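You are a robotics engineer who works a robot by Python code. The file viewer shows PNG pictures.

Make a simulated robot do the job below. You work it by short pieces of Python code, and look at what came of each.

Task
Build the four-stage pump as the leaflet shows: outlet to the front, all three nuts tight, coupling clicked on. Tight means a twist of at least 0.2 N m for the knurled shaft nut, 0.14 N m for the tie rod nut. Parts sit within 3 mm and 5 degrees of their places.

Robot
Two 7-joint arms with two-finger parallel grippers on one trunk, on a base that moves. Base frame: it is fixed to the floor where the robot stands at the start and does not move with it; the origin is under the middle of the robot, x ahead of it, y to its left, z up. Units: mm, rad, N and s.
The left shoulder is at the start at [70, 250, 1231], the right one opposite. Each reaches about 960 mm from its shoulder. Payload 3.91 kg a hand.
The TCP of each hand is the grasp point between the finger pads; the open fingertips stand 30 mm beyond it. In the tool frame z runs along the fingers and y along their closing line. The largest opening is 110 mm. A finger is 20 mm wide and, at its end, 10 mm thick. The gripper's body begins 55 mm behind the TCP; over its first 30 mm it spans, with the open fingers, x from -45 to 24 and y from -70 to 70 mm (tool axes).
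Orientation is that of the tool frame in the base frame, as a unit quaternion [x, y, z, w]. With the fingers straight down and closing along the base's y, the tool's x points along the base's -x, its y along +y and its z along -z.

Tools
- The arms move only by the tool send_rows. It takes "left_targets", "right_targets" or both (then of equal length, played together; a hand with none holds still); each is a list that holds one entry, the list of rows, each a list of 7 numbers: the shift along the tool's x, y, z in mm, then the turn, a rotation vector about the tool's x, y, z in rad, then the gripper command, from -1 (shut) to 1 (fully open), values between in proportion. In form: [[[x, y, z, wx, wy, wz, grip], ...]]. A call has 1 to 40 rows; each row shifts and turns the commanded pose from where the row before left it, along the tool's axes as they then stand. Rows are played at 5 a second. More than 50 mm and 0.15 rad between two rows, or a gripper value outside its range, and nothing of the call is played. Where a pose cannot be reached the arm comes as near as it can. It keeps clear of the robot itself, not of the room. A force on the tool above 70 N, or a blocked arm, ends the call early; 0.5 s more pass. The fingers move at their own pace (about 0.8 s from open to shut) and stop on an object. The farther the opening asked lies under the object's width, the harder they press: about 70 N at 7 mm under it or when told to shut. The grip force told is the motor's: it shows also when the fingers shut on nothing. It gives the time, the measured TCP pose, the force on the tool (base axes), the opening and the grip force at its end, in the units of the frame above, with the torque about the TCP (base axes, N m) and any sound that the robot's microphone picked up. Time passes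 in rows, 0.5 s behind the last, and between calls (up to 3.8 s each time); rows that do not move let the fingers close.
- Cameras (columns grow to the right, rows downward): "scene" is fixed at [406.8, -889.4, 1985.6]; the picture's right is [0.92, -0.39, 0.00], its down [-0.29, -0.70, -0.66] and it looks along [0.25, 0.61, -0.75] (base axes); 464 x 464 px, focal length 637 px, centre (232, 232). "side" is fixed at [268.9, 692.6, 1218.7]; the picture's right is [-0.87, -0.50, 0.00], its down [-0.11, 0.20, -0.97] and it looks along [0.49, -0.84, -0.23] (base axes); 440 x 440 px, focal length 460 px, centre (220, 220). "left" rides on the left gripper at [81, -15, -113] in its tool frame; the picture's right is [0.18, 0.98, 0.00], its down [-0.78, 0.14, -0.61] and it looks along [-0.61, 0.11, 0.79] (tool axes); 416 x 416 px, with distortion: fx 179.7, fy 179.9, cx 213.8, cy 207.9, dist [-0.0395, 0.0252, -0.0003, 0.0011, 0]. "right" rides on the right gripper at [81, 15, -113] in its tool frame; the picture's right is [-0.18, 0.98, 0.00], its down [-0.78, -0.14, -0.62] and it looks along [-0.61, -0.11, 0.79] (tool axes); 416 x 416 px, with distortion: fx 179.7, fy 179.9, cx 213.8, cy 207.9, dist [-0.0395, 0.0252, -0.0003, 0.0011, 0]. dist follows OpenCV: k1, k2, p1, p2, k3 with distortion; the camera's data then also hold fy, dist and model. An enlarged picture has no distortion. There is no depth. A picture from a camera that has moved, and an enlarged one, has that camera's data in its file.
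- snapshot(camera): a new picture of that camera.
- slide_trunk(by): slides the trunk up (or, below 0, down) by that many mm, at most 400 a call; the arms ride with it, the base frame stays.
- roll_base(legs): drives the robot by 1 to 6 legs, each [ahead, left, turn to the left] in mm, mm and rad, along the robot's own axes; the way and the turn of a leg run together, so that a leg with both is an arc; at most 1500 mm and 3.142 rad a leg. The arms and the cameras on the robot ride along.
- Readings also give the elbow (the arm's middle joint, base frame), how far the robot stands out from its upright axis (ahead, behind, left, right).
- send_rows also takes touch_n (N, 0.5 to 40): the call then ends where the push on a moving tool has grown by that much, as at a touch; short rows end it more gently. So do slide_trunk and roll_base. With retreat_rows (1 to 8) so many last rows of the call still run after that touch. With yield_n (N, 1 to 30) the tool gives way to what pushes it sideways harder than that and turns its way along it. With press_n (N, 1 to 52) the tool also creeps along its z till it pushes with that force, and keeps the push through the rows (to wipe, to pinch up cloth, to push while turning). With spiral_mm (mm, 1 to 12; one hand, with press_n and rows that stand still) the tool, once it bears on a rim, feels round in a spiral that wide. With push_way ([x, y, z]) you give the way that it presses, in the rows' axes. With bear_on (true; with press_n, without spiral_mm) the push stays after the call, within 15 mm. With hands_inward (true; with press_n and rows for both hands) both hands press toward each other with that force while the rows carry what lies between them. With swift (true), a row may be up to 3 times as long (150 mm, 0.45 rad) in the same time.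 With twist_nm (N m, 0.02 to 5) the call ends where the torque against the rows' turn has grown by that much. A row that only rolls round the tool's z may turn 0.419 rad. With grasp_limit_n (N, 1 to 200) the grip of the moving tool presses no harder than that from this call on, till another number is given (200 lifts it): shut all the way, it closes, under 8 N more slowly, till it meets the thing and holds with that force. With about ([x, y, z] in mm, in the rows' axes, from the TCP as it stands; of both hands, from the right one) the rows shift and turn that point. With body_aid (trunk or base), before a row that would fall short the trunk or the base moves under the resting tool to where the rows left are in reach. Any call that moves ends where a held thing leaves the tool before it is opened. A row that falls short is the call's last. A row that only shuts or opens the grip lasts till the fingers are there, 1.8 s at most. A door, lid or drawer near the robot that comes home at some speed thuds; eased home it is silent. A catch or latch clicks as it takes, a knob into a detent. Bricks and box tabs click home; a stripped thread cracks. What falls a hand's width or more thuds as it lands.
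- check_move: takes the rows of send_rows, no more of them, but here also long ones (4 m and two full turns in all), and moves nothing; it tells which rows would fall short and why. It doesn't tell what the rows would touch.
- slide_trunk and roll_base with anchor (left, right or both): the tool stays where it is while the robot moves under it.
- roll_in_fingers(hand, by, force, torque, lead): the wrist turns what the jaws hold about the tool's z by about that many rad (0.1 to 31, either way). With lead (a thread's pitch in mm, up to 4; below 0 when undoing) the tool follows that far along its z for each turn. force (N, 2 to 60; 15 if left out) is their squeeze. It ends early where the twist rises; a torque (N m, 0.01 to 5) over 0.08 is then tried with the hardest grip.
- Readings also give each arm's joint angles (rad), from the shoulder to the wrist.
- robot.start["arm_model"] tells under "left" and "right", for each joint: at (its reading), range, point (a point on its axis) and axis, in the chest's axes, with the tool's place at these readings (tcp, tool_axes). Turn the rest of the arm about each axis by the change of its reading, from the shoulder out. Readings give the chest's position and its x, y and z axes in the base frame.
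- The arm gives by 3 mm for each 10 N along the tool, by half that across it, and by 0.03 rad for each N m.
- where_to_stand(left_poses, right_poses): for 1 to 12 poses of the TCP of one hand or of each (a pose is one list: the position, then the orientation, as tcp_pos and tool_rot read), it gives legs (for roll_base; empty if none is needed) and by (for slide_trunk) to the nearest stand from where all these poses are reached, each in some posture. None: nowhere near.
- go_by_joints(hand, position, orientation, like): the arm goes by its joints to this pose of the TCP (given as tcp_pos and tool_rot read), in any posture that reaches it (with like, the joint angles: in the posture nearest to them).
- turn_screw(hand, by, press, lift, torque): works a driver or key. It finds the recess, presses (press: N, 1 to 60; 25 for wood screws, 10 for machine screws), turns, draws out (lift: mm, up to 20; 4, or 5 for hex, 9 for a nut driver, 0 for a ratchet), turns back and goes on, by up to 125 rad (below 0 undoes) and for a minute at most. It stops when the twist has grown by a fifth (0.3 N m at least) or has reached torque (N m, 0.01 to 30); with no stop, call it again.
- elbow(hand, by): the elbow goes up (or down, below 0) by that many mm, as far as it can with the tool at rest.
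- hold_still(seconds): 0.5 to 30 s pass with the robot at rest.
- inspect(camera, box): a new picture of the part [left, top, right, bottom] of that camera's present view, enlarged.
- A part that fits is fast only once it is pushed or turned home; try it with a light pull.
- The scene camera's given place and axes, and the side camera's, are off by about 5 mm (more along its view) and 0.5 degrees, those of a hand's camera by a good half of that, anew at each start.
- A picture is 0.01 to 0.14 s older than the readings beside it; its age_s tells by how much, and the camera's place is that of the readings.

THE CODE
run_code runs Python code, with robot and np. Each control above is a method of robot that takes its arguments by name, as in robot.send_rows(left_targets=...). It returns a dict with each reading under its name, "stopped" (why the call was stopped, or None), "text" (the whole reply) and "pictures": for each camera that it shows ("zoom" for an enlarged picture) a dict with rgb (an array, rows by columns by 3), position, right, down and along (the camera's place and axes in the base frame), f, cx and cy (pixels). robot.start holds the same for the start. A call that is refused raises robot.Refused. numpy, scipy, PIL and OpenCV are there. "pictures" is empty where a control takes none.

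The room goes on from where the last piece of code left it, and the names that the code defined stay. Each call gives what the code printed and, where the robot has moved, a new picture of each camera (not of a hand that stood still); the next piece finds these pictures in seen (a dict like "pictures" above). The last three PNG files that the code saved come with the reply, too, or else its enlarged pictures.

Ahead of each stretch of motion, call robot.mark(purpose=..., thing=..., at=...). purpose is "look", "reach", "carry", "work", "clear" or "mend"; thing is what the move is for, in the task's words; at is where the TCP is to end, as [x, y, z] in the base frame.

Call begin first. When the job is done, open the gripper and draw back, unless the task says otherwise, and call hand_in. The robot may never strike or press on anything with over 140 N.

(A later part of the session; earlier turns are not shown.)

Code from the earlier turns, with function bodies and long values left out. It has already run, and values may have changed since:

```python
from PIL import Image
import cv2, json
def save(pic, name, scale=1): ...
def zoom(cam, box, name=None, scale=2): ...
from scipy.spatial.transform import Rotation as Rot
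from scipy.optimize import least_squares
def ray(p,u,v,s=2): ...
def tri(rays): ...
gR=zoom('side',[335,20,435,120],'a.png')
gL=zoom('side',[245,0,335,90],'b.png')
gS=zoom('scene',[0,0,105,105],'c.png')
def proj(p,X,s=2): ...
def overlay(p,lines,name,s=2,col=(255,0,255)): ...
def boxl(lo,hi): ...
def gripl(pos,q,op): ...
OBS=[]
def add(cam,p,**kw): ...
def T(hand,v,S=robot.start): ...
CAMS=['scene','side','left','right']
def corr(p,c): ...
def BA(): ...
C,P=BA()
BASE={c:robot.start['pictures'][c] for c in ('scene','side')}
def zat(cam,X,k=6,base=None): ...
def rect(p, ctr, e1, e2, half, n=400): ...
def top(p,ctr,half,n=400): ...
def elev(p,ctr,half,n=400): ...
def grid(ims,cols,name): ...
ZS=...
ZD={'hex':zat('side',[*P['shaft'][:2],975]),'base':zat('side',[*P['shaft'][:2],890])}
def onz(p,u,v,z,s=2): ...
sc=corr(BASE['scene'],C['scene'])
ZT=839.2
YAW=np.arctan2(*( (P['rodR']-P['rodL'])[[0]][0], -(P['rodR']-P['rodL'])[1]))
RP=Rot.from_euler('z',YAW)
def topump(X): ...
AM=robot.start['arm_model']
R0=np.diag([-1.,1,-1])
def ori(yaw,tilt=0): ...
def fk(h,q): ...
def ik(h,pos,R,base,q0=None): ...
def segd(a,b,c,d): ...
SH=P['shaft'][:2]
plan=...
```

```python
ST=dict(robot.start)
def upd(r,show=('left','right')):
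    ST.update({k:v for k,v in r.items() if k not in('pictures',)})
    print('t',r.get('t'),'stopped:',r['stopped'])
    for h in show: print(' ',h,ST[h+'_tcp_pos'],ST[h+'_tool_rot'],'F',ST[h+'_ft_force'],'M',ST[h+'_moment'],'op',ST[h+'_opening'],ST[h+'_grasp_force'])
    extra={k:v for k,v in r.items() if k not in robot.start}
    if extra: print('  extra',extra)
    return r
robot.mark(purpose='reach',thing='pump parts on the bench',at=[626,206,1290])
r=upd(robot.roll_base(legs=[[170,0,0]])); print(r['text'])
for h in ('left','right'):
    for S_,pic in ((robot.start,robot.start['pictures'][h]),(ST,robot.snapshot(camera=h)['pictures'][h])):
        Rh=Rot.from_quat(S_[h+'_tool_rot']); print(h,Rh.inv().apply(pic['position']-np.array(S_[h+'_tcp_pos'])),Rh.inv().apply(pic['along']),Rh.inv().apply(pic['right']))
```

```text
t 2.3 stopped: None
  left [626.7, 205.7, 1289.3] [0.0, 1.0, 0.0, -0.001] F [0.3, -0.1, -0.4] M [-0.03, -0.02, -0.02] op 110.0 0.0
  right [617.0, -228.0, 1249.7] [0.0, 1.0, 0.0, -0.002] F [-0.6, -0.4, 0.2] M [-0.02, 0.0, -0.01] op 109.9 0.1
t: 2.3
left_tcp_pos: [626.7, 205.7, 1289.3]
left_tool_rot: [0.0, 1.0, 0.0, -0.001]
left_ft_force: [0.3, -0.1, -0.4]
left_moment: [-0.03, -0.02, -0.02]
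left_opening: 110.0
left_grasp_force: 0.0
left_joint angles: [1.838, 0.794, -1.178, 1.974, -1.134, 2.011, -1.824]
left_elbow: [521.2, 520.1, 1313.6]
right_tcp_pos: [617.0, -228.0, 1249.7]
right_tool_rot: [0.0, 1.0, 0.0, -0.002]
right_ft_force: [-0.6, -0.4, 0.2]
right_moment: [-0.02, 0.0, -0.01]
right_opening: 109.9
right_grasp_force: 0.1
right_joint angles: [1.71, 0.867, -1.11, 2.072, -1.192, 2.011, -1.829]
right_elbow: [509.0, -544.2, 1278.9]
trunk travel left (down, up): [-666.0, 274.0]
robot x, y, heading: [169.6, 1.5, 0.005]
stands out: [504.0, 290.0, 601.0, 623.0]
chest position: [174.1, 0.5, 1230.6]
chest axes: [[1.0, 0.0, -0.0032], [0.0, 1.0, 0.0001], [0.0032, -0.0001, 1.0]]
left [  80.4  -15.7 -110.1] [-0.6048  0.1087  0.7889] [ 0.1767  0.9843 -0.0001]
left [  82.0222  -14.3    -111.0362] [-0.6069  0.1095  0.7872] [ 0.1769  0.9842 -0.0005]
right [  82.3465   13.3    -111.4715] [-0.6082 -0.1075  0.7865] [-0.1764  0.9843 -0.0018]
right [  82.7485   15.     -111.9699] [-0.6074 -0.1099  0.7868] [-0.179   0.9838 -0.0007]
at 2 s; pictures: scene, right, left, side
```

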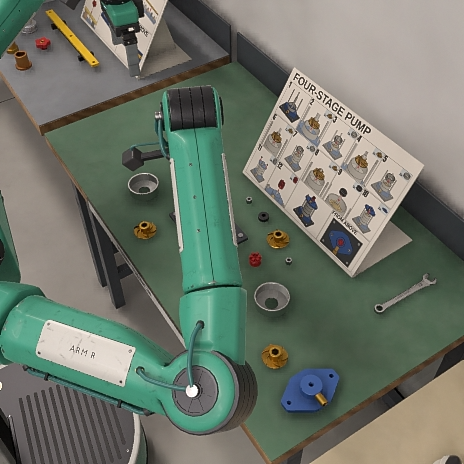

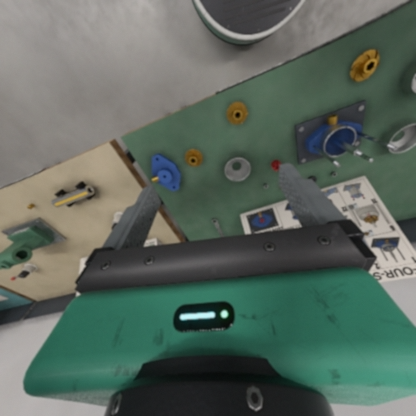

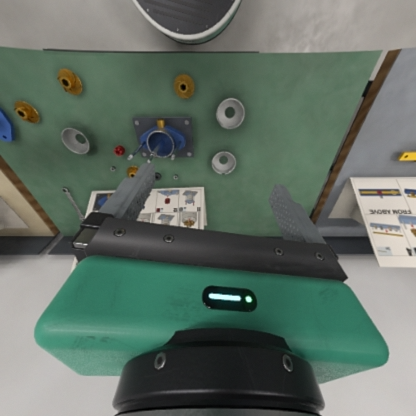

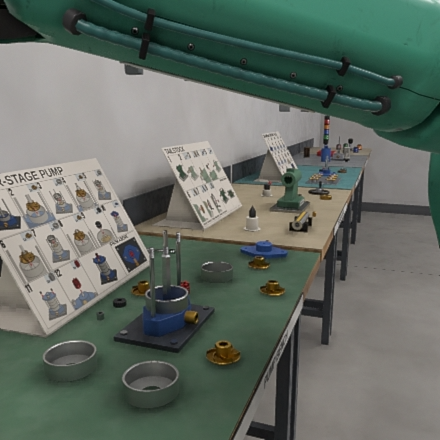

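```python
from scipy import ndimage as ndi
MOUNT0={'left':(np.array([81.,-15,-113]),np.array([0.1768,0.9843,0]),np.array([-0.6065,0.109,0.7875])),'right':(np.array([81.,15,-113]),np.array([-0.1775,0.9841,0]),np.array([-0.6075,-0.109,0.7868]))}
def mountM(h):
    p,r,a=MOUNT0[h]; a=a/np.linalg.norm(a); r=r-a*(r@a); r/=np.linalg.norm(r); return p,np.c_[r,np.cross(a,r),a]
STOPS={}   # id -> (hand,pos,Rot,opening)
def newstop(h,S=None):
    S=S or ST; k=(h,S['t']); STOPS[k]=(h,np.array(S[h+'_tcp_pos']),Rot.from_quat(S[h+'_tool_rot']),S[h+'_opening']); return k
DS={}; CC={'scene':C['scene'].copy(),'side':C['side'].copy(),'left':np.zeros(6),'right':np.zeros(6)}
def tpose(k,DS_=None):
    h,p,R,_=STOPS[k]; d=(DS if DS_ is None else DS_).get(k,np.zeros(6)); return p+d[:3],Rot.from_rotvec(d[3:])*R
def camof(cam,raw,k=None,CC_=None,DS_=None):
    c=(CC_ or CC)[cam]; q=dict(raw)
    if cam in('left','right'):
        p,R=tpose(k,DS_); mp,M=mountM(cam); q['position']=p+R.apply(mp); q['right'],q['down'],q['along']=(R.as_matrix()@M).T
    q=corr(q,c); q['raw']=raw; q['cam']=cam; q['stop']=k; return q
def recam(q): return camof(q['cam'],q['raw'],q['stop'])
def zat(cam,X,k=6):
    st=newstop(cam) if cam in('left','right') else None
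    b=camof(cam,robot.start['pictures'][cam],st); n=b['rgb'].shape[0]; h=n/k/2; u,v=proj(b,X,1)[0]
    if st:
        x=(u-b['cx'])/b['f']; y=(v-b['cy'])/b['f']; r2=x*x+y*y; s=1-.0395*r2+.0252*r2*r2; u=b['cx']+b['f']*x*s; v=b['cy']+b['f']*y*s
    u=np.clip(u,h,n-h); v=np.clip(v,h,n-h)
    return camof(cam,zoom(cam,[round(u-h),round(v-h),round(u+h),round(v+h)]),st)
def outline(kind,r,ang=0,n=72):
    if kind=='circ':
        a=np.linspace(0,2*np.pi,n,endpoint=False); N=np.c_[np.cos(a),np.sin(a)]; return N*r,N
    pts=[];N=[]
    for i in range(6):
        a=np.radians(ang+30+60*i); nn=np.array([np.cos(a),np.sin(a)]); t=np.array([-nn[1],nn[0]])
        for s in np.linspace(-.42,.42,n//6): pts.append(r*(nn+t*s)); N.append(nn)
    return np.array(pts),np.array(N)
def fitshape(q,X,kind,r,ang,sign,w=2.0,mask=None,ch=None):
    # sign +1: brighter outside. returns centre (on plane z), r, ang, rms, picture
    half=r+6; n=int(half*20); im=top(q,X,half,n); g=im.astype(float).mean(2) if ch is None else im.astype(float)@ch
    g=ndi.gaussian_filter(g,1.2); k=n/(2*half); c=np.zeros(2)
    def samp(xy): return ndi.map_coordinates(g,[(half-xy[...,1])*k-.5,(xy[...,0]+half)*k-.5],order=1,mode='nearest')
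    p0,N=outline(kind,r,ang); m=np.ones(len(N),bool) if mask is None else mask(N); best=-1e9
    for dx in np.arange(-w,w+.01,.25):
        for dy in np.arange(-w,w+.01,.25):
            s=np.clip(sign*(samp(p0+[dx,dy]+N*.5)-samp(p0+[dx,dy]-N*.5)),-60,60)[m].mean()
            if s>best: best=s;c=np.array([dx,dy])
    for it in range(3):
        p0,N=outline(kind,r,ang); p0=p0[m];N=N[m]; s=np.arange(-.9,.91,.03)
        pr_=samp((p0+c)[:,None]+N[:,None]*s[None,:,None]); d=sign*np.gradient(pr_,axis=1); wt=np.clip(d-.5*d.max(1,keepdims=True),0,None)+1e-9; off=(wt*s).sum(1)/wt.sum(1)
        A=np.c_[N,np.ones(len(N)),-p0[:,1]*N[:,0]+p0[:,0]*N[:,1]]
        so=least_squares(lambda x:np.r_[A@x-off,x[3]*1e-2],np.zeros(4),loss='cauchy',f_scale=.1); x=so.x
        c=c+x[:2]; r+=x[2]; ang+=np.degrees(x[3])
    im=im.copy()
    for p_ in outline(kind,r,ang)[0]+c: cv2.circle(im,(int((p_[0]+half)*k),int((half-p_[1])*k)),1,(255,0,255),-1)
    return np.array(X)+[*c,0],r,ang,float(np.median(abs(so.fun))),cv2.resize(im,(200,200))
SHAPE={'imp1':('hex',7.2,8.8,1),'imp2':('hex',7.2,-7,1),'imp3':('hex',7.2,5.6,1),'imp4':('hex',7.2,6.6,1),'nut1':('circ',4.2,0,1),'nut2':('circ',4.2,0,1),'knurl':('circ',5.2,0,1),'h1':('circ',4.5,0,1),'h2':('circ',4.5,0,1)}
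for b in('FL','FR','BL','BR'): SHAPE[b]=('hex',5.6,10.1,-1)
k0={h:newstop(h,robot.start) for h in('left','right')}
OB=[(camof(c,p,k0.get(c)),k,np.array(uv,float),4 if k.startswith(('bowl','p','coup')) else 1.6) for c,p,k,uv in OBS]
TOB=[(camof('side',gL),k0['left'],(-10,-55,30),(567,751),3),(camof('side',gL),k0['left'],(10,-55,30),(727,746),3),(camof('side',gL),k0['left'],(10,55,30),(366,665),3),
     (camof('side',gR),k0['right'],(-10,-55,30),(412,811),2),(camof('side',gR),k0['right'],(10,-55,30),(503,811),2),(camof('side',gR),k0['right'],(10,55,30),(401,809),2),
     (camof('scene',gS),k0['left'],(0,-64,30),(432,860),4)]
def autoobs(cam,names,w=2.0,k=6):
    out=[];ims=[]
    for n in names:
        q=zat(cam,P[n],k); X,r,a,e,im=fitshape(q,P[n],*SHAPE[n],w=w); print(cam,n,(X-P[n]).round(2),round(r,2),round(a,1),round(e,3)); ims.append(im)
        out.append((q,n,proj(q,X)[0],1.0))
    return out,ims
o1,i1=autoobs('left',['imp1','imp2','imp3','imp4','nut1','nut2','knurl','FL','FR','BL','BR'],4)
o2,i2=autoobs('right',['imp1','imp3','imp4','nut2','h1','h2','FL','FR'],4)
o3=[];i3=[]
for n in ['imp1','imp2','imp3','imp4','nut1','nut2','knurl']:
    q=camof('scene',ZS[n]['raw']); X,r,a,e,im=fitshape(q,P[n],*SHAPE[n]); print(n,(X-P[n]).round(2),round(r,2),round(a,1),round(e,3)); o3.append((q,n,proj(q,X)[0],.7)); i3.append(im)
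grid(i1+i2+i3,7,'a.png')
def T(h,v): return Rot.from_quat(ST[h+'_tool_rot']).apply(v)+np.array(ST[h+'_tcp_pos'])
FQ={}
for h,nm in(('left','b.png'),('right','c.png')):
    ims=[]
    for s in(-1,1):
        FQ[h,s]=zat(h,T(h,(3,s*55,20)),6); ims.append(np.array(overlay(FQ[h,s],gripl(ST[h+'_tcp_pos'],ST[h+'_tool_rot'],110)[:12],None)))
    grid(ims,2,nm)
```

```text
left imp1 [4.98 0.79 0.  ] 7.11 10.0 0.012
left imp2 [2.94 1.4  0.  ] 7.03 -7.6 0.043
left imp3 [4.83 2.6  0.  ] 7.13 6.5 0.018
left imp4 [3.85 3.56 0.  ] 7.12 7.1 0.027
left nut1 [3.25 0.72 0.  ] 4.13 0.0 0.024
left nut2 [3.16 2.15 0.  ] 4.11 0.0 0.028
left knurl [3.31 0.84 0.  ] 5.18 0.0 0.037
left FL [4.43 0.45 0.  ] 5.7 10.1 0.014
left FR [4.07 1.13 0.  ] 5.69 10.1 0.016
left BL [3.65 0.29 0.  ] 5.71 10.1 0.017
left BR [3.42 1.01 0.  ] 5.7 10.0 0.019
right imp1 [3.67 3.42 0.  ] 7.19 10.0 0.023
right imp3 [5.12 0.46 0.  ] 7.15 6.8 0.017
right imp4 [ 5.92 -0.5   0.  ] 7.09 7.9 0.021
right nut2 [-3.35  3.22  0.  ] 4.0 0.0 0.223
right h1 [ 3.91 -0.78  0.  ] 4.49 0.0 0.43
right h2 [ 4.03 -1.03  0.  ] 4.38 0.0 0.428
right FL [4.5  3.75 0.  ] 5.87 10.1 0.03
right FR [5.03 2.06 0.  ] 5.84 10.7 0.031
imp1 [ 0.01 -0.1   0.  ] 7.15 10.3 0.038
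imp2 [-0.09 -0.22  0.  ] 7.17 -7.4 0.033
imp3 [ 0.21 -0.39  0.  ] 7.18 6.4 0.035
imp4 [-0.11 -0.43  0.  ] 7.19 7.6 0.025
nut1 [-0.21 -0.28  0.  ] 4.22 0.0 0.034
nut2 [-0.04 -0.21  0.  ] 4.22 0.0 0.025
knurl [-0.09 -0.3   0.  ] 5.28 0.0 0.034
at 2 s; pictures: a.png, b.png, c.png
```

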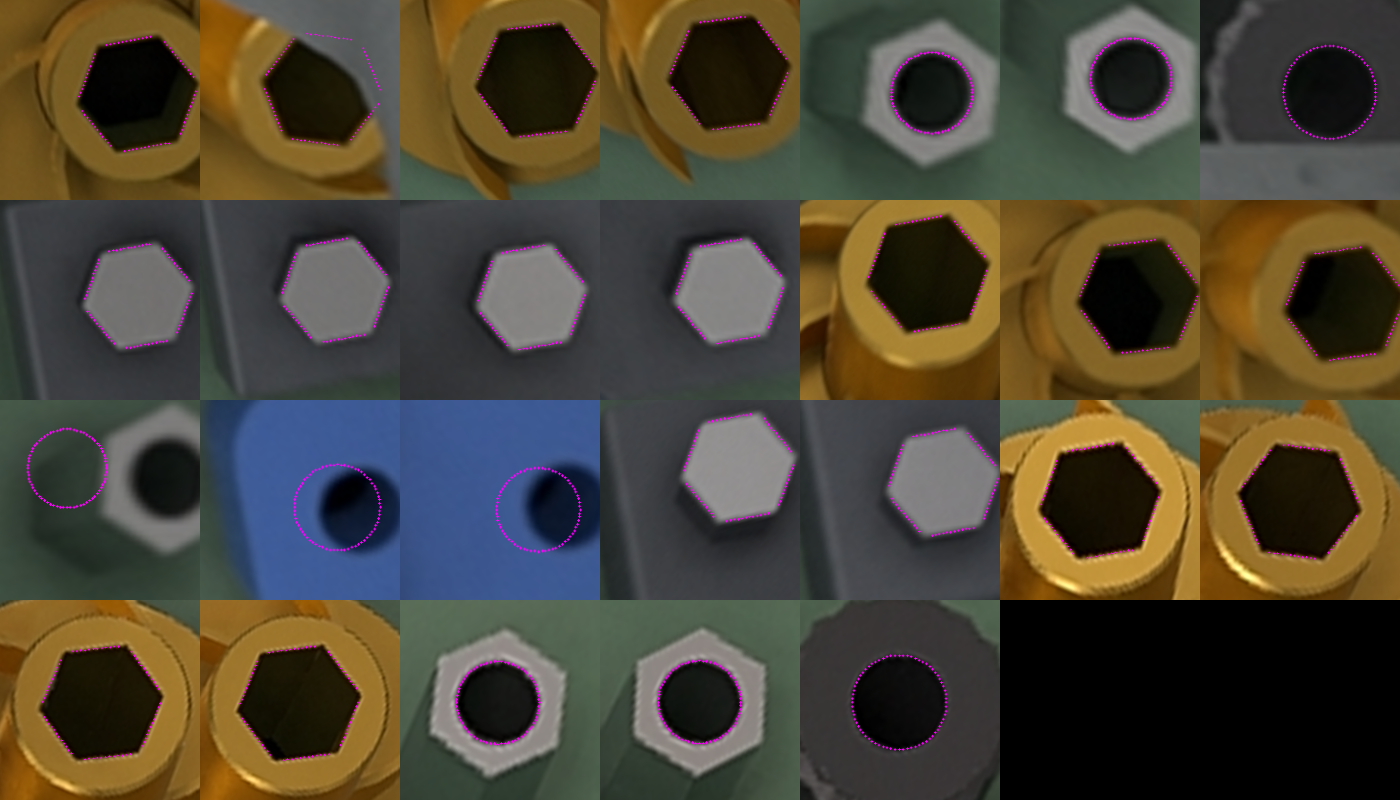

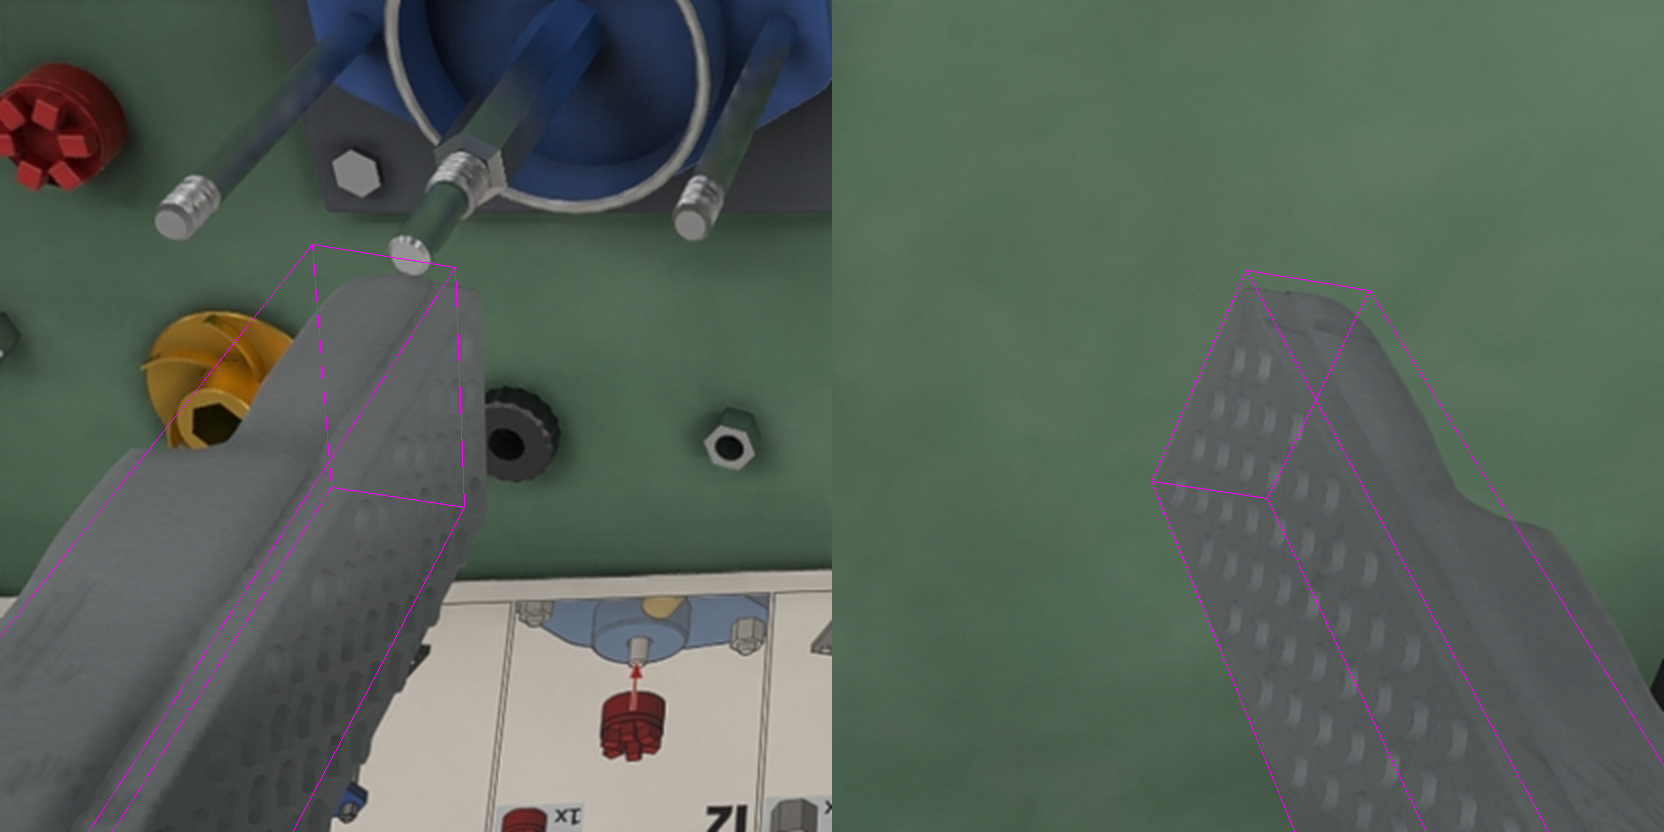

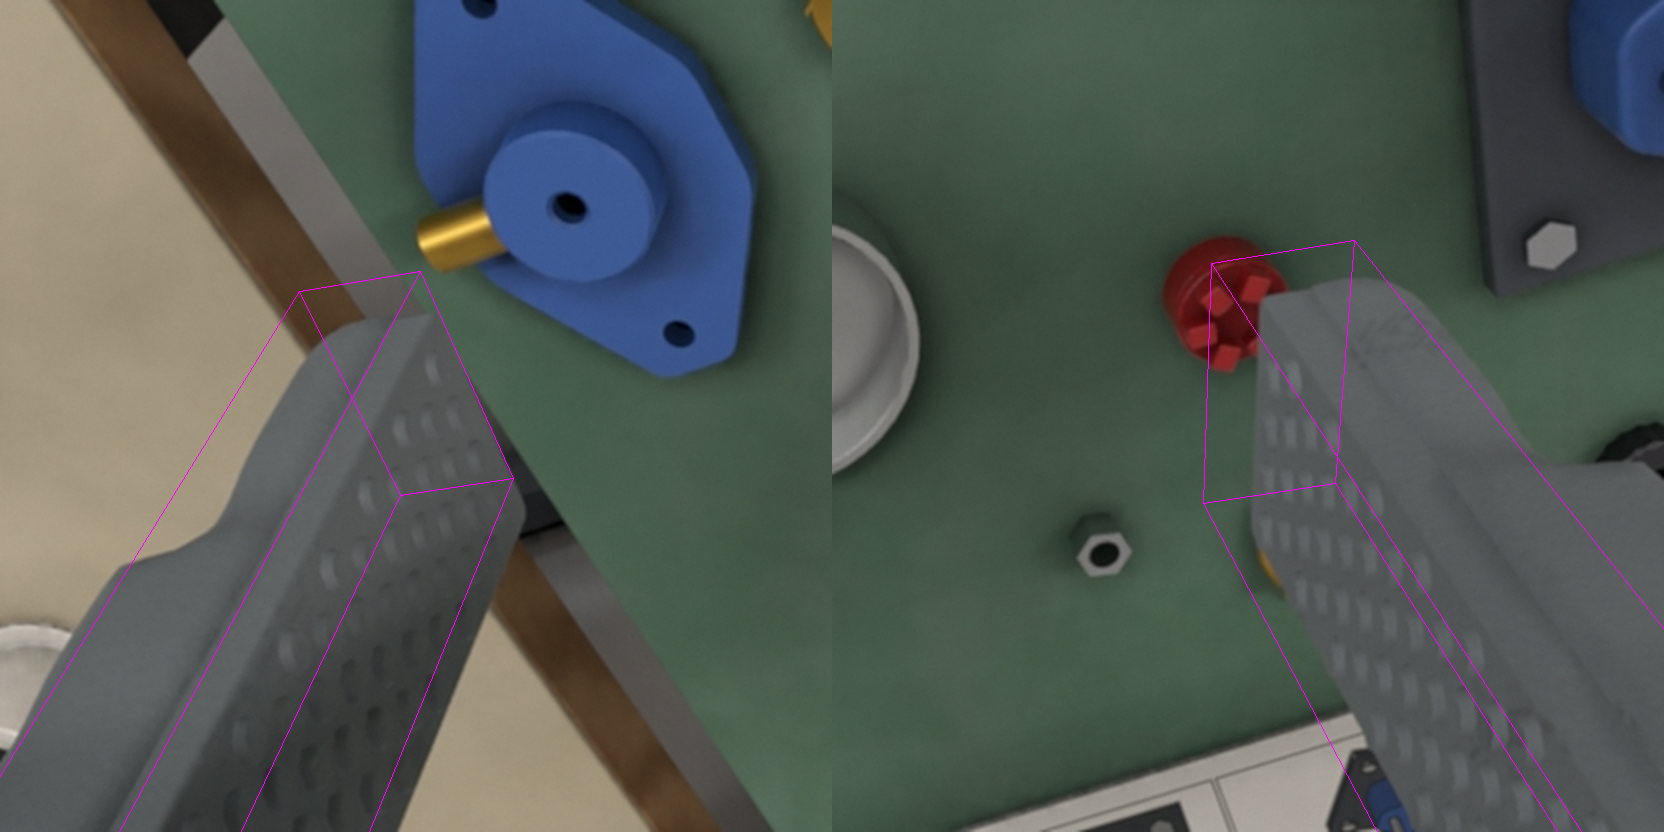

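```python
OB+= [o for o in o1]+[o for o in o2 if o[1] not in('nut2','h1','h2')]+o3
def addob(q,s=1.6,**kw):
    for k,v in kw.items(): OB.append((q,k,np.array(v,float),s))
addob(FQ['left',-1],shaft=(409,257),rodL=(691,226),rodR=(173,223)); addob(FQ['left',-1],4,coup=(40,143))
addob(FQ['right',-1],head=(567,207),h2=(679,334)); addob(FQ['right',1],nut2=(272,554),BR=(720,245))
for key,a,b in [(('left',-1),(481,290),(487,527)),(('left',1),(409,284),(321,493)),(('right',-1),(436,311),(527,515)),(('right',1),(429,296),(419,532))]:
    q=FQ[key]; TOB+=[(q,q['stop'],(10,55*key[1],30),a,2.5),(q,q['stop'],(-10,55*key[1],30),b,3)]
SIGP,SIGR=0.5,0.002
def BA(show=True):
    global CC,DS,P
    names=sorted({o[1] for o in OB}); stops=sorted({o[0]['stop'] for o in OB if o[0]['stop']}|{t[1] for t in TOB})
    x0=np.concatenate([CC[c] for c in CAMS]+[P[n] for n in names]+[DS.get(k,np.zeros(6)) for k in stops]); o2=24+3*len(names)
    def un(x): return {c:x[6*i:6*i+6] for i,c in enumerate(CAMS)},{n:x[24+3*i:27+3*i] for i,n in enumerate(names)},{k:x[o2+6*i:o2+6*i+6] for i,k in enumerate(stops)}
    def res(x):
        C_,P_,D_=un(x); r=[]; cache={}
        def pj(q,X):
            key=(q['cam'],q['stop'])
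            if key not in cache: c=camof(q['cam'],q['raw'],q['stop'],C_,D_); cache[key]=(c['position'],np.array([c['right'],c['down'],c['along']]))
            o,M=cache[key]; v=M@(X-o); return 2*(v[:2]/v[2]*q['f']+[q['cx'],q['cy']])
        for q,k,uv,s in OB: r.append((pj(q,P_[k])-uv)/s)
        for q,k,v,uv,s in TOB:
            p,R=tpose(k,D_); r.append((pj(q,p+R.apply(v))-uv)/s)
        for c in CAMS:
            k=1 if c in('scene','side') else .6
            r+=[C_[c][:3]/(np.array([4,4,7])*k),C_[c][3:]/(0.007*k)]
        for k in stops: r+=[D_[k][:3]/SIGP,D_[k][3:]/SIGR]
        for grp in (['imp1','imp2','imp3','imp4'],['FL','FR','BL','BR'],['rodL','rodR'],['h1','h2'],['nut1','nut2'],['bowlA','bowlB','bowlC'],['pFL','pBL','pBR']):
            z=np.array([P_[g][2] for g in grp]); r.append((z-z.mean())/0.07)
        r.append(((P_['rodL']+P_['rodR'])/2-P_['shaft'])[:2]/0.1); r.append(((P_['FL']+P_['BR']+P_['FR']+P_['BL'])/4-P_['shaft'])[:2]/0.1)
        return np.concatenate(r)
    s=least_squares(res,x0,x_scale='jac',max_nfev=6); sd=np.sqrt(np.diag(np.linalg.inv(s.jac.T@s.jac)))
    CC,Pn,D_=un(s.x); DS.update(D_); P.update(Pn)
    w=np.argsort(-abs(s.fun))[:4]; print('cost',round(2*s.cost,1),len(s.fun)-len(x0),[((OB[i//2][0]['cam'],OB[i//2][1]) if i<2*len(OB) else int(i-2*len(OB)),round(s.fun[i],1)) for i in w])
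    if show:
        for c in CAMS: print(c,CC[c])
        for k in stops: print(k,DS[k])
        print({n:P[n].round(1).tolist() for n in names}); print('sd shaft',un(sd)[1]['shaft'])
BA()
for p,y,t in [([716,-312,884],7.4,40),([716,-315,884],17.4,40),([717,71,1065],20,40),([717,71,940],20,40)]:
    print(ik('right',p,ori(y,t),(172,0,0,0))[:2])
```

```text
cost 67.2 174 [(29, np.float64(1.8)), (4, np.float64(1.6)), (10, np.float64(1.4)), (49, np.float64(-1.2))]
scene [-1.6216  1.1131 -6.1684  0.0021 -0.0068  0.0041]
side [ 0.2075  1.5112 -1.4808  0.002   0.0027 -0.002 ]
left [-0.3606 -0.5897 -3.3835  0.001  -0.0023  0.0003]
right [-1.8232 -2.7956  3.4269  0.0024 -0.003   0.0015]
('left', 0.0) [ 0.5301 -0.3119 -0.3755  0.0001 -0.001  -0.0011]
('left', 2.3) [-0.5305 -0.0122  0.4841  0.0002  0.0009  0.0008]
('right', 0.0) [ 0.5033 -0.0516  0.036  -0.0007 -0.001  -0.0005]
('right', 2.3) [-0.4574  0.3876 -0.1358  0.0003  0.0016  0.0001]
{'BL': [766.8, 150.5, 853.7], 'BR': [792.0, 9.1, 853.7], 'FL': [674.5, 134.1, 853.7], 'FR': [699.7, -7.5, 853.7], 'bowlA': [630.0, 250.4, 867.1], 'bowlB': [772.4, 262.5, 867.1], 'bowlC': [780.9, -188.9, 867.1], 'coup': [794.5, -69.6, 861.6], 'h1': [710.1, -417.5, 853.5], 'h2': [812.4, -398.7, 853.5], 'head': [760.7, -408.0, 872.4], 'imp1': [590.7, 118.8, 863.6], 'imp2': [871.0, -31.0, 863.6], 'imp3': [633.4, -172.3, 863.5], 'imp4': [730.5, -312.0, 863.5], 'knurl': [869.0, 46.8, 851.5], 'nut1': [858.6, 111.3, 851.6], 'nut2': [864.5, -101.6, 851.6], 'pBL': [776.8, 164.8, 848.7], 'pBR': [806.5, -0.7, 848.7], 'pFL': [660.2, 143.6, 848.7], 'rodL': [724.3, 122.7, 1001.3], 'rodR': [742.3, 20.6, 1001.3], 'shaft': [733.3, 71.6, 1017.4]}
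sd shaft [0.6298 0.454  0.7596]
(array([ 1.0451,  1.1768, -1.5604,  2.1036, -2.6695,  0.8967, -1.9512]), np.float64(0.011920581725460797))
(array([ 1.021 ,  1.2175, -1.5258,  2.0758, -2.5521,  0.7463, -2.2002]), np.float64(0.012465156390187445))
(array([ 1.6061,  0.2738, -1.6645,  1.9702, -2.2649,  1.3563, -1.6855]), np.float64(0.006125275014703784))
(array([ 1.4055,  0.2562, -1.7976,  1.8979, -2.5235,  1.2671, -1.6217]), np.float64(0.007982714563833733))
at 2 s; pictures: none, as the robot has not moved
```

```python
def cur(h): return np.array(ST[h+'_tcp_pos'],float),Rot.from_quat(ST[h+'_tool_rot'])
GRIP={'left':110.,'right':110.}
def path(h,wps,v=40,w=.12,blend=25,acc=12):
    # wps: (pos,Rot or None,opening or None); returns poses, one for each row, eased and with rounded corners
    p,R=cur(h); g=GRIP[h]; Rs=R; K=[np.r_[p,0,0,0,g]]; rv=np.zeros(3); RR=[R]
    pts=[p]; gs=[g]
    for a,b,c in wps:
        pts.append(np.array(a,float)); RR.append(b if b is not None else RR[-1]); gs.append(c if c is not None else gs[-1])
    L=[max(np.linalg.norm(pts[i+1]-pts[i]),(RR[i].inv()*RR[i+1]).magnitude()*v/w,1e-3) for i in range(len(wps))]
    cum=np.r_[0,np.cumsum(L)]; tot=cum[-1]
    n=1
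    while True:
        sp=np.array([min(v,acc*(i+1),acc*(n-i)*.8) for i in range(n)])
        if sp.sum()>=tot: break
        n+=1
    ss=np.cumsum(sp)*tot/sp.sum(); out=[]; pts=np.array(pts)
    for s in ss:
        x=np.array([np.interp(s,cum,pts[:,j]) for j in range(3)])
        for i in range(1,len(cum)-1):
            b=min(blend,L[i-1]/2,L[i]/2)
            if abs(s-cum[i])<b:
                d0=(pts[i]-pts[i-1])/L[i-1]; d1=(pts[i+1]-pts[i])/L[i]; x=x+(d1-d0)*(b-abs(s-cum[i]))**2/(4*b)
        i=min(np.searchsorted(cum,s,side='right')-1,len(L)-1); f=min(1,(s-cum[i])/L[i])
        out.append((x,RR[i]*Rot.from_rotvec((RR[i].inv()*RR[i+1]).as_rotvec()*f),float(np.interp(s,cum,gs))))
    return out
def torows(h,poses):
    p,R=cur(h); rows=[]
    for x,Q,g in poses:
        rows.append([float(a) for a in (*R.inv().apply(x-p),*(R.inv()*Q).as_rotvec(),np.clip(g/55-1,-1,1))]); p,R=np.array(x),Q
    return rows
def pad(d):
    n=max(len(v) for v in d.values()); return {h:v+[v[-1]]*(n-len(v)) for h,v in d.items()}
def chk(**d):
    t=robot.check_move(**{h+'_targets':[torows(h,v)] for h,v in pad(d).items()})['text']; print('check:',t); return t
def go(left=None,right=None,**kw):
    d=pad({h:v for h,v in(('left',left),('right',right)) if v})
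    r=robot.send_rows(**{h+'_targets':[torows(h,v)] for h,v in d.items()},**kw); upd(r,list(d))
    for h,v in d.items():
        GRIP[h]=v[-1][2]; p,R=cur(h); print('  miss',h,(p-v[-1][0]).round(2),np.degrees((R*v[-1][1].inv()).as_rotvec()).round(2),'rows',len(v),'q',ST[h+'_joint angles'])
    return r
def mark(pu,th,at): robot.mark(purpose=pu,thing=th,at=[round(float(a),1) for a in at])
def fw(yaw): return np.array([np.cos(np.radians(yaw)),np.sin(np.radians(yaw)),0])
UP=np.array([0,0,1.])
def tiltgrasp(X,yaw): return np.array(X)-13.1*fw(yaw)+19.4*UP
gl=tiltgrasp(P['imp1'],10.1); gr=tiltgrasp(P['imp4'],17.4)
a=path('left',[(gl+25*UP,ori(10.1,40),46)]); b=path('right',[(gr+35*UP,ori(17.4,40),46)])
t=chk(left=a,right=b)
```

```text
check: every row is in reach
at 2 s; pictures: scene, side
```

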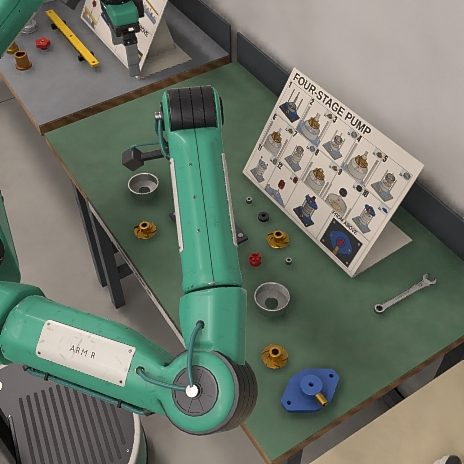

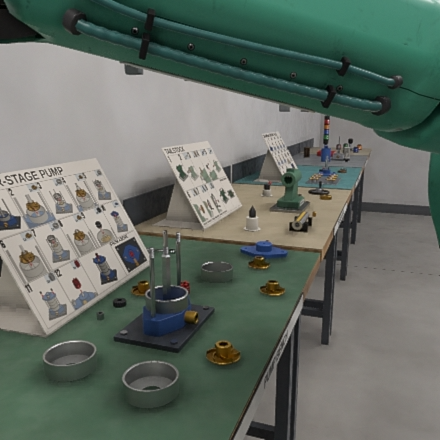

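```python
mark('reach','impeller',gl)
r=go(left=a,right=b); print(r['text'])
ims=[]
for cam,h,n in [('scene','left','imp1'),('side','left','imp1'),('scene','right','imp4'),('side','right','imp4')]:
    q=zat(cam,T(h,(0,0,20))); FQ[cam,h]=q
    ims.append(np.array(overlay(q,gripl(ST[h+'_tcp_pos'],ST[h+'_tool_rot'],ST[h+'_opening'])[:12],None))[:880,:880])
grid(ims[:2],2,'a.png'); grid(ims[2:],2,'b.png')
```

```text
t 6.2 stopped: None
  left [575.9, 116.8, 909.3] [-0.082, 0.936, 0.029, 0.342] F [-0.1, -0.1, -0.3] M [0.01, -0.02, -0.01] op 46.0 0.1
  right [715.8, -316.3, 918.5] [-0.142, 0.929, 0.053, 0.339] F [-1.0, -0.3, 0.1] M [-0.01, -0.01, -0.01] op 45.3 0.1
  extra {"left joints allow a turn about the tool's z of": [2.618, -4.189], "right joints allow a turn about the tool's z of": [6.283, -0.873]}
  miss left [-1.89  0.34  1.34] [-0.08 -0.15 -0.12] rows 13 q [1.372, 0.504, -2.046, 2.405, -2.693, 1.758, -0.942]
  miss right [-2.15 -0.38  0.55] [ 0.15 -0.07  0.03] rows 13 q [1.138, 1.258, -1.569, 2.138, -2.477, 0.782, -2.22]
t: 6.2
left_tcp_pos: [575.9, 116.8, 909.3]
left_tool_rot: [-0.082, 0.936, 0.029, 0.342]
left_ft_force: [-0.1, -0.1, -0.3]
left_moment: [0.01, -0.02, -0.01]
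left_opening: 46.0
left_grasp_force: 0.1
left_joint angles: [1.372, 0.504, -2.046, 2.405, -2.693, 1.758, -0.942]
left_elbow: [588.7, 428.3, 1151.0]
right_tcp_pos: [715.8, -316.3, 918.5]
right_tool_rot: [-0.142, 0.929, 0.053, 0.339]
right_ft_force: [-1.0, -0.3, 0.1]
right_moment: [-0.01, -0.01, -0.01]
right_opening: 45.3
right_grasp_force: 0.1
right_joint angles: [1.138, 1.258, -1.569, 2.138, -2.477, 0.782, -2.22]
right_elbow: [369.7, -623.2, 1171.6]
left joints allow a turn about the tool's z of: [2.618, -4.189]
right joints allow a turn about the tool's z of: [6.283, -0.873]
trunk travel left (down, up): [-666.0, 274.0]
robot x, y, heading: [169.5, 1.5, 0.005]
stands out: [582.0, 290.0, 506.0, 699.0]
chest position: [173.1, -1.4, 1230.4]
chest axes: [[1.0, 0.0, -0.0031], [0.0, 1.0, 0.0009], [0.0031, -0.0009, 1.0]]
at 6 s; pictures: scene, right, left, side, a.png, b.png
```

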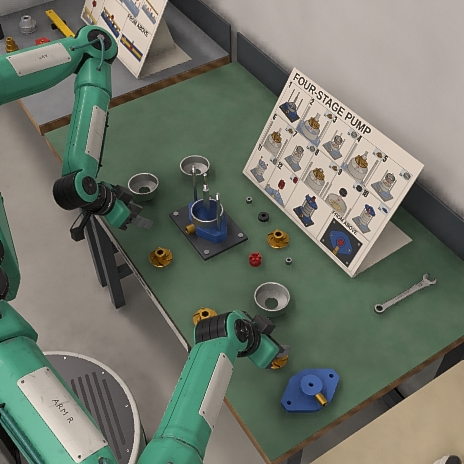

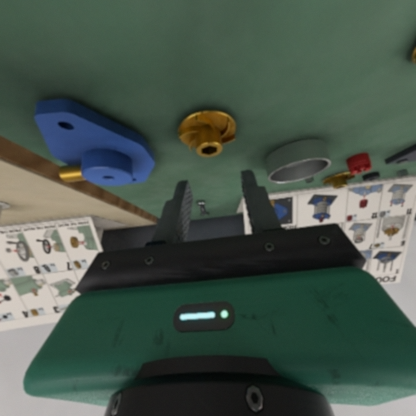

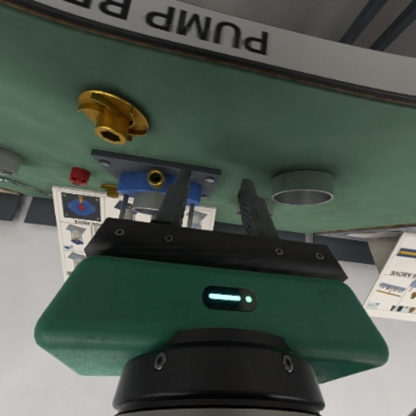

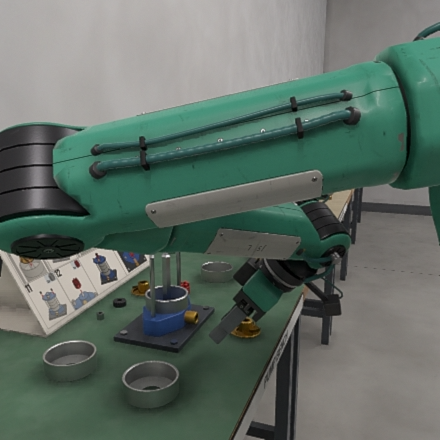

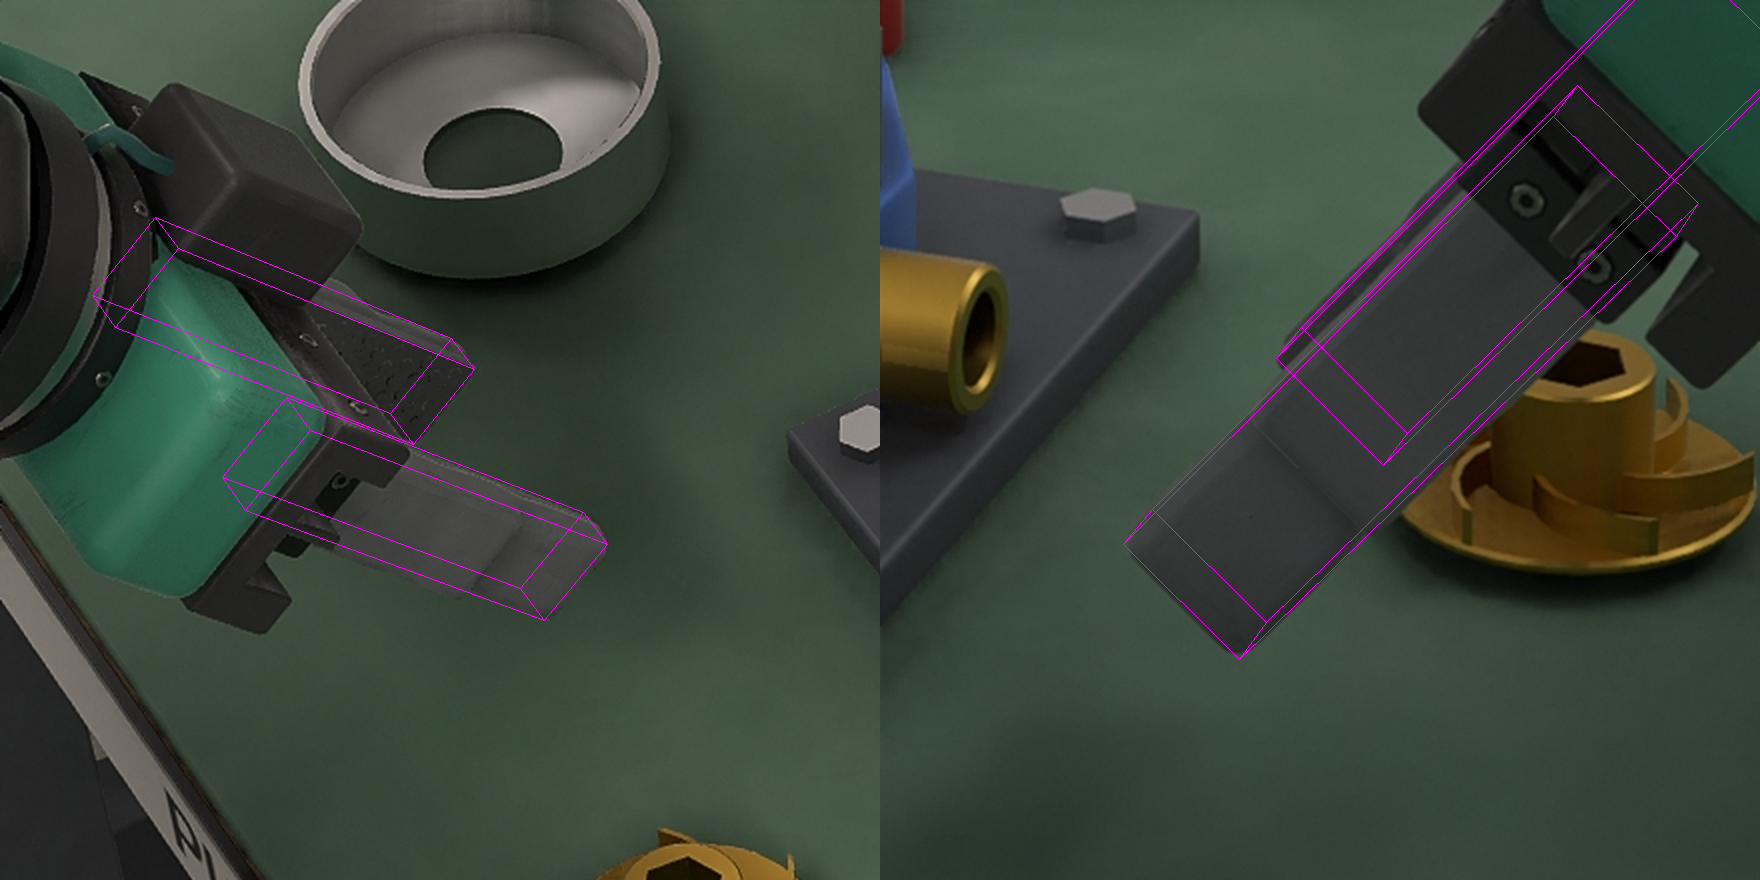

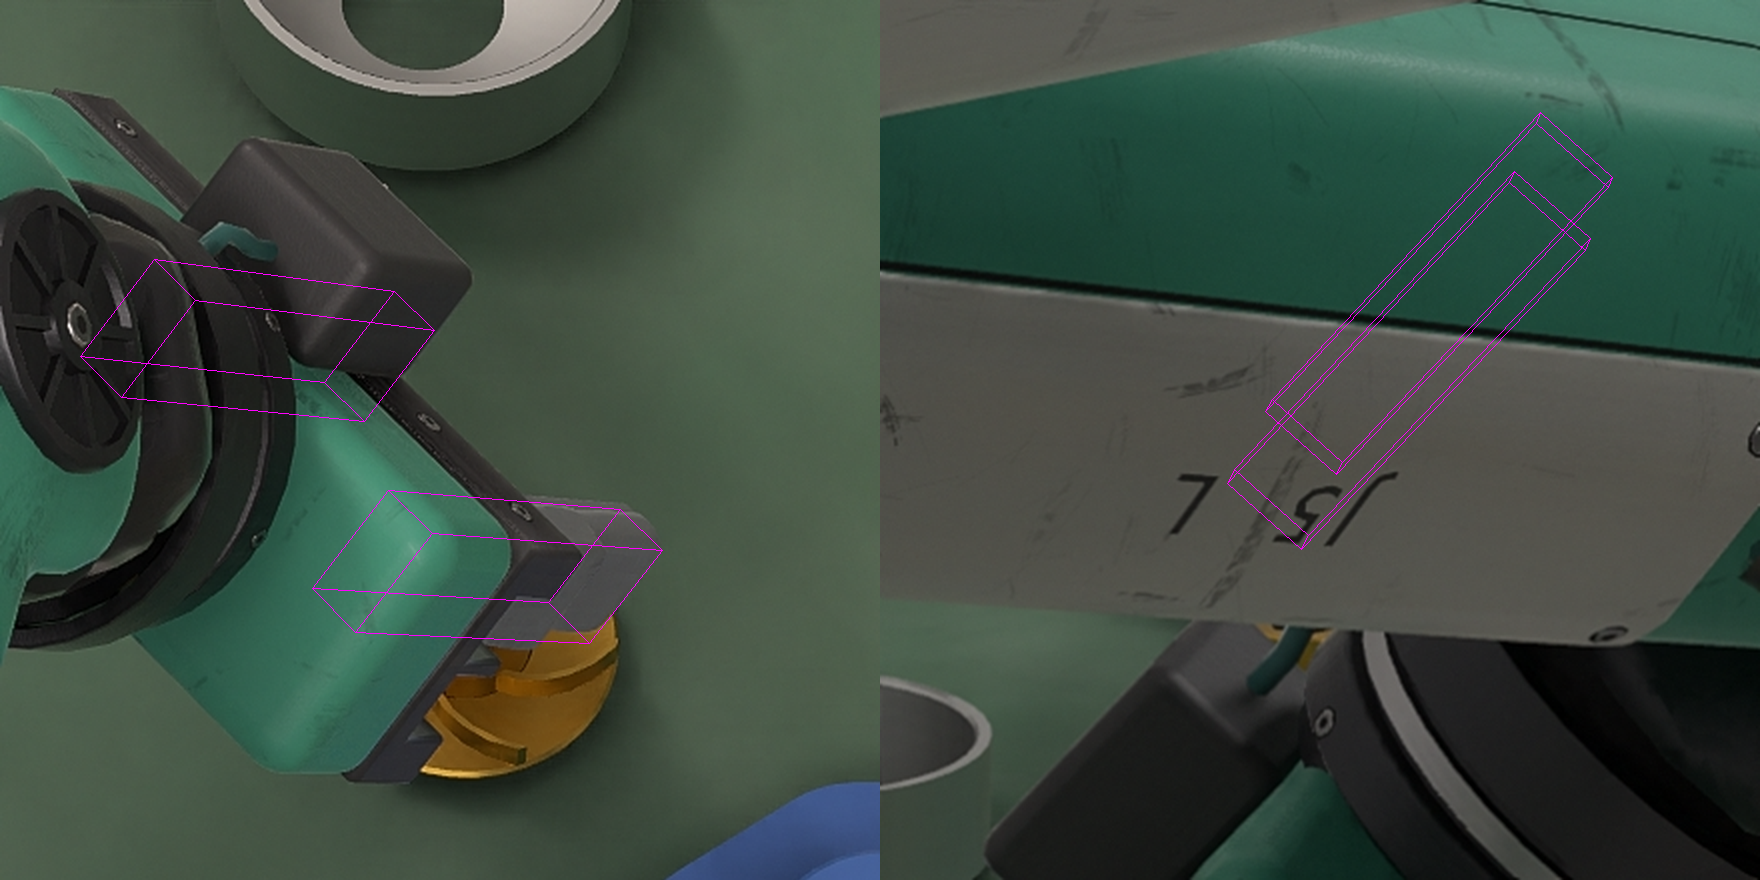

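```python
sc=camof('scene',BASE['scene'])
X=onz(sc,160.7,252.5,863.6,1); print(X)
P['imp1b']=X; SHAPE['imp1b']=('hex',7.15,10,1)
o1,i1=autoobs('scene',['imp1b','imp2','nut1','nut2','knurl','h1','h2','FL','FR','BR'],3)
P['imp1b']=onz(o1[0][0],*o1[0][2],863.6); print(P['imp1b'])
o2,i2=autoobs('left',['imp1b'],3); o3,i3=autoobs('right',['imp4','h1'],3)
grid(i1+i2+i3,7,'a.png')
```

```text
[599.8409  23.6841 863.6   ]
scene imp1b [-0.65  1.03  0.  ] 7.18 2.9 0.033
scene imp2 [ 0.02 -0.01  0.  ] 7.17 -7.5 0.033
scene nut1 [-0.07 -0.11  0.  ] 4.22 0.0 0.04
scene nut2 [ 0.   -0.04  0.  ] 4.22 0.0 0.026
scene knurl [-0.03 -0.05  0.  ] 5.28 0.0 0.035
scene h1 [ 0.31 -0.37  0.  ] 4.48 0.0 0.016
scene h2 [ 0.08 -0.35  0.  ] 4.47 0.0 0.019
scene FL [-0.06 -0.4   0.  ] 5.73 10.6 0.039
scene FR [-0.06 -0.17  0.  ] 5.71 10.5 0.036
scene BR [ 0.   -0.31  0.  ] 5.72 10.4 0.023
[599.1928  24.7156 863.6   ]
left imp1b [-0.13  0.58  0.  ] 7.2 2.7 0.009
right imp4 [-0.44 -1.26  0.  ] 7.16 7.4 0.013
right h1 [-0.25 -1.08  0.  ] 4.46 0.0 0.013
at 6 s; pictures: a.png
```

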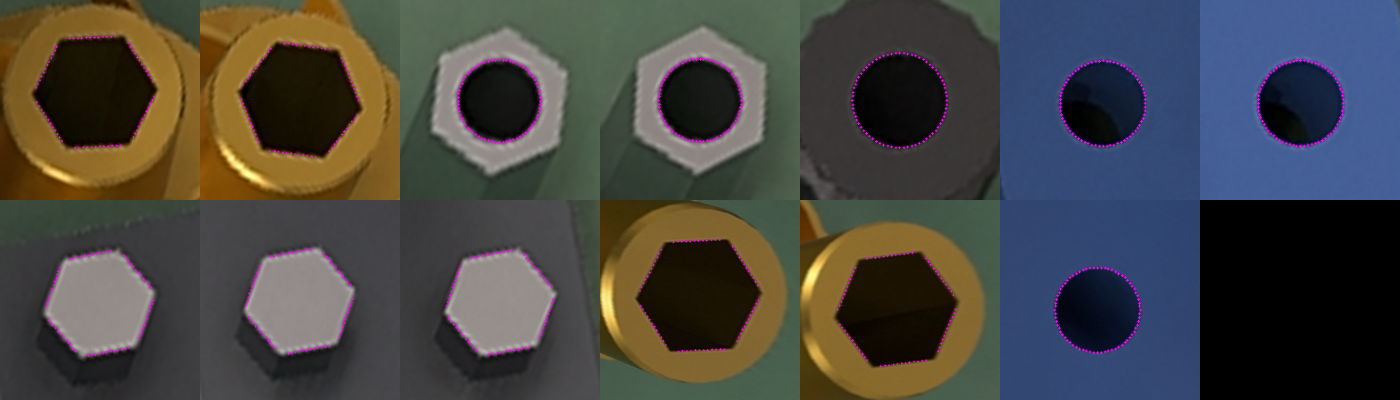

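```python
OB+=o1+o2+o3
P['imp1b']=np.array([599.2,24.9,863.6]); SHAPE['imp1b']=('hex',7.15,2.8,1)
gl=tiltgrasp(P['imp1b'],2.8)
a=path('left',[(gl+27*UP,ori(2.8,40),42),(gl+4*UP,None,None)],v=25,blend=14,acc=9)
chk(left=a)
mark('reach','impeller',gl)
r=go(left=a)
o2,i2=autoobs('left',['imp1b'],3); 
def views(h,cams,X=None,lines=[],name='a.png',k=6,fingers=True):
    ims=[]
    for cam in cams:
        q=zat(cam,T(h,(0,0,25)) if X is None else X,k if cam in('scene','side') or cam!=h else min(k,4)); FQ[cam,h]=q
        im=np.array(overlay(q,(gripl(ST[h+'_tcp_pos'],ST[h+'_tool_rot'],ST[h+'_opening'])[:12] if fingers else [])+lines,None)); o=(im.shape[0]-832)//2
        ims.append(im[:832,:832])
    grid(ims,len(ims),name)
views('left',['scene','left'])
```

```text
check: every row is in reach
t 8.0 stopped: None
  left [587.6, 24.9, 887.0] [-0.023, 0.94, 0.01, 0.341] F [-0.2, 0.4, 0.2] M [0.03, -0.02, -0.01] op 43.0 0.1
  extra {"left joints allow a turn about the tool's z of": [2.793, -4.189]}
  miss left [1.48 0.64 0.  ] [0.17 0.13 0.07] rows 7 q [1.381, 0.255, -2.056, 2.227, -2.635, 1.686, -0.949]
left imp1b [2.25 0.94 0.  ] 7.27 2.7 0.018
at 8 s; pictures: scene, left, side, a.png
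```

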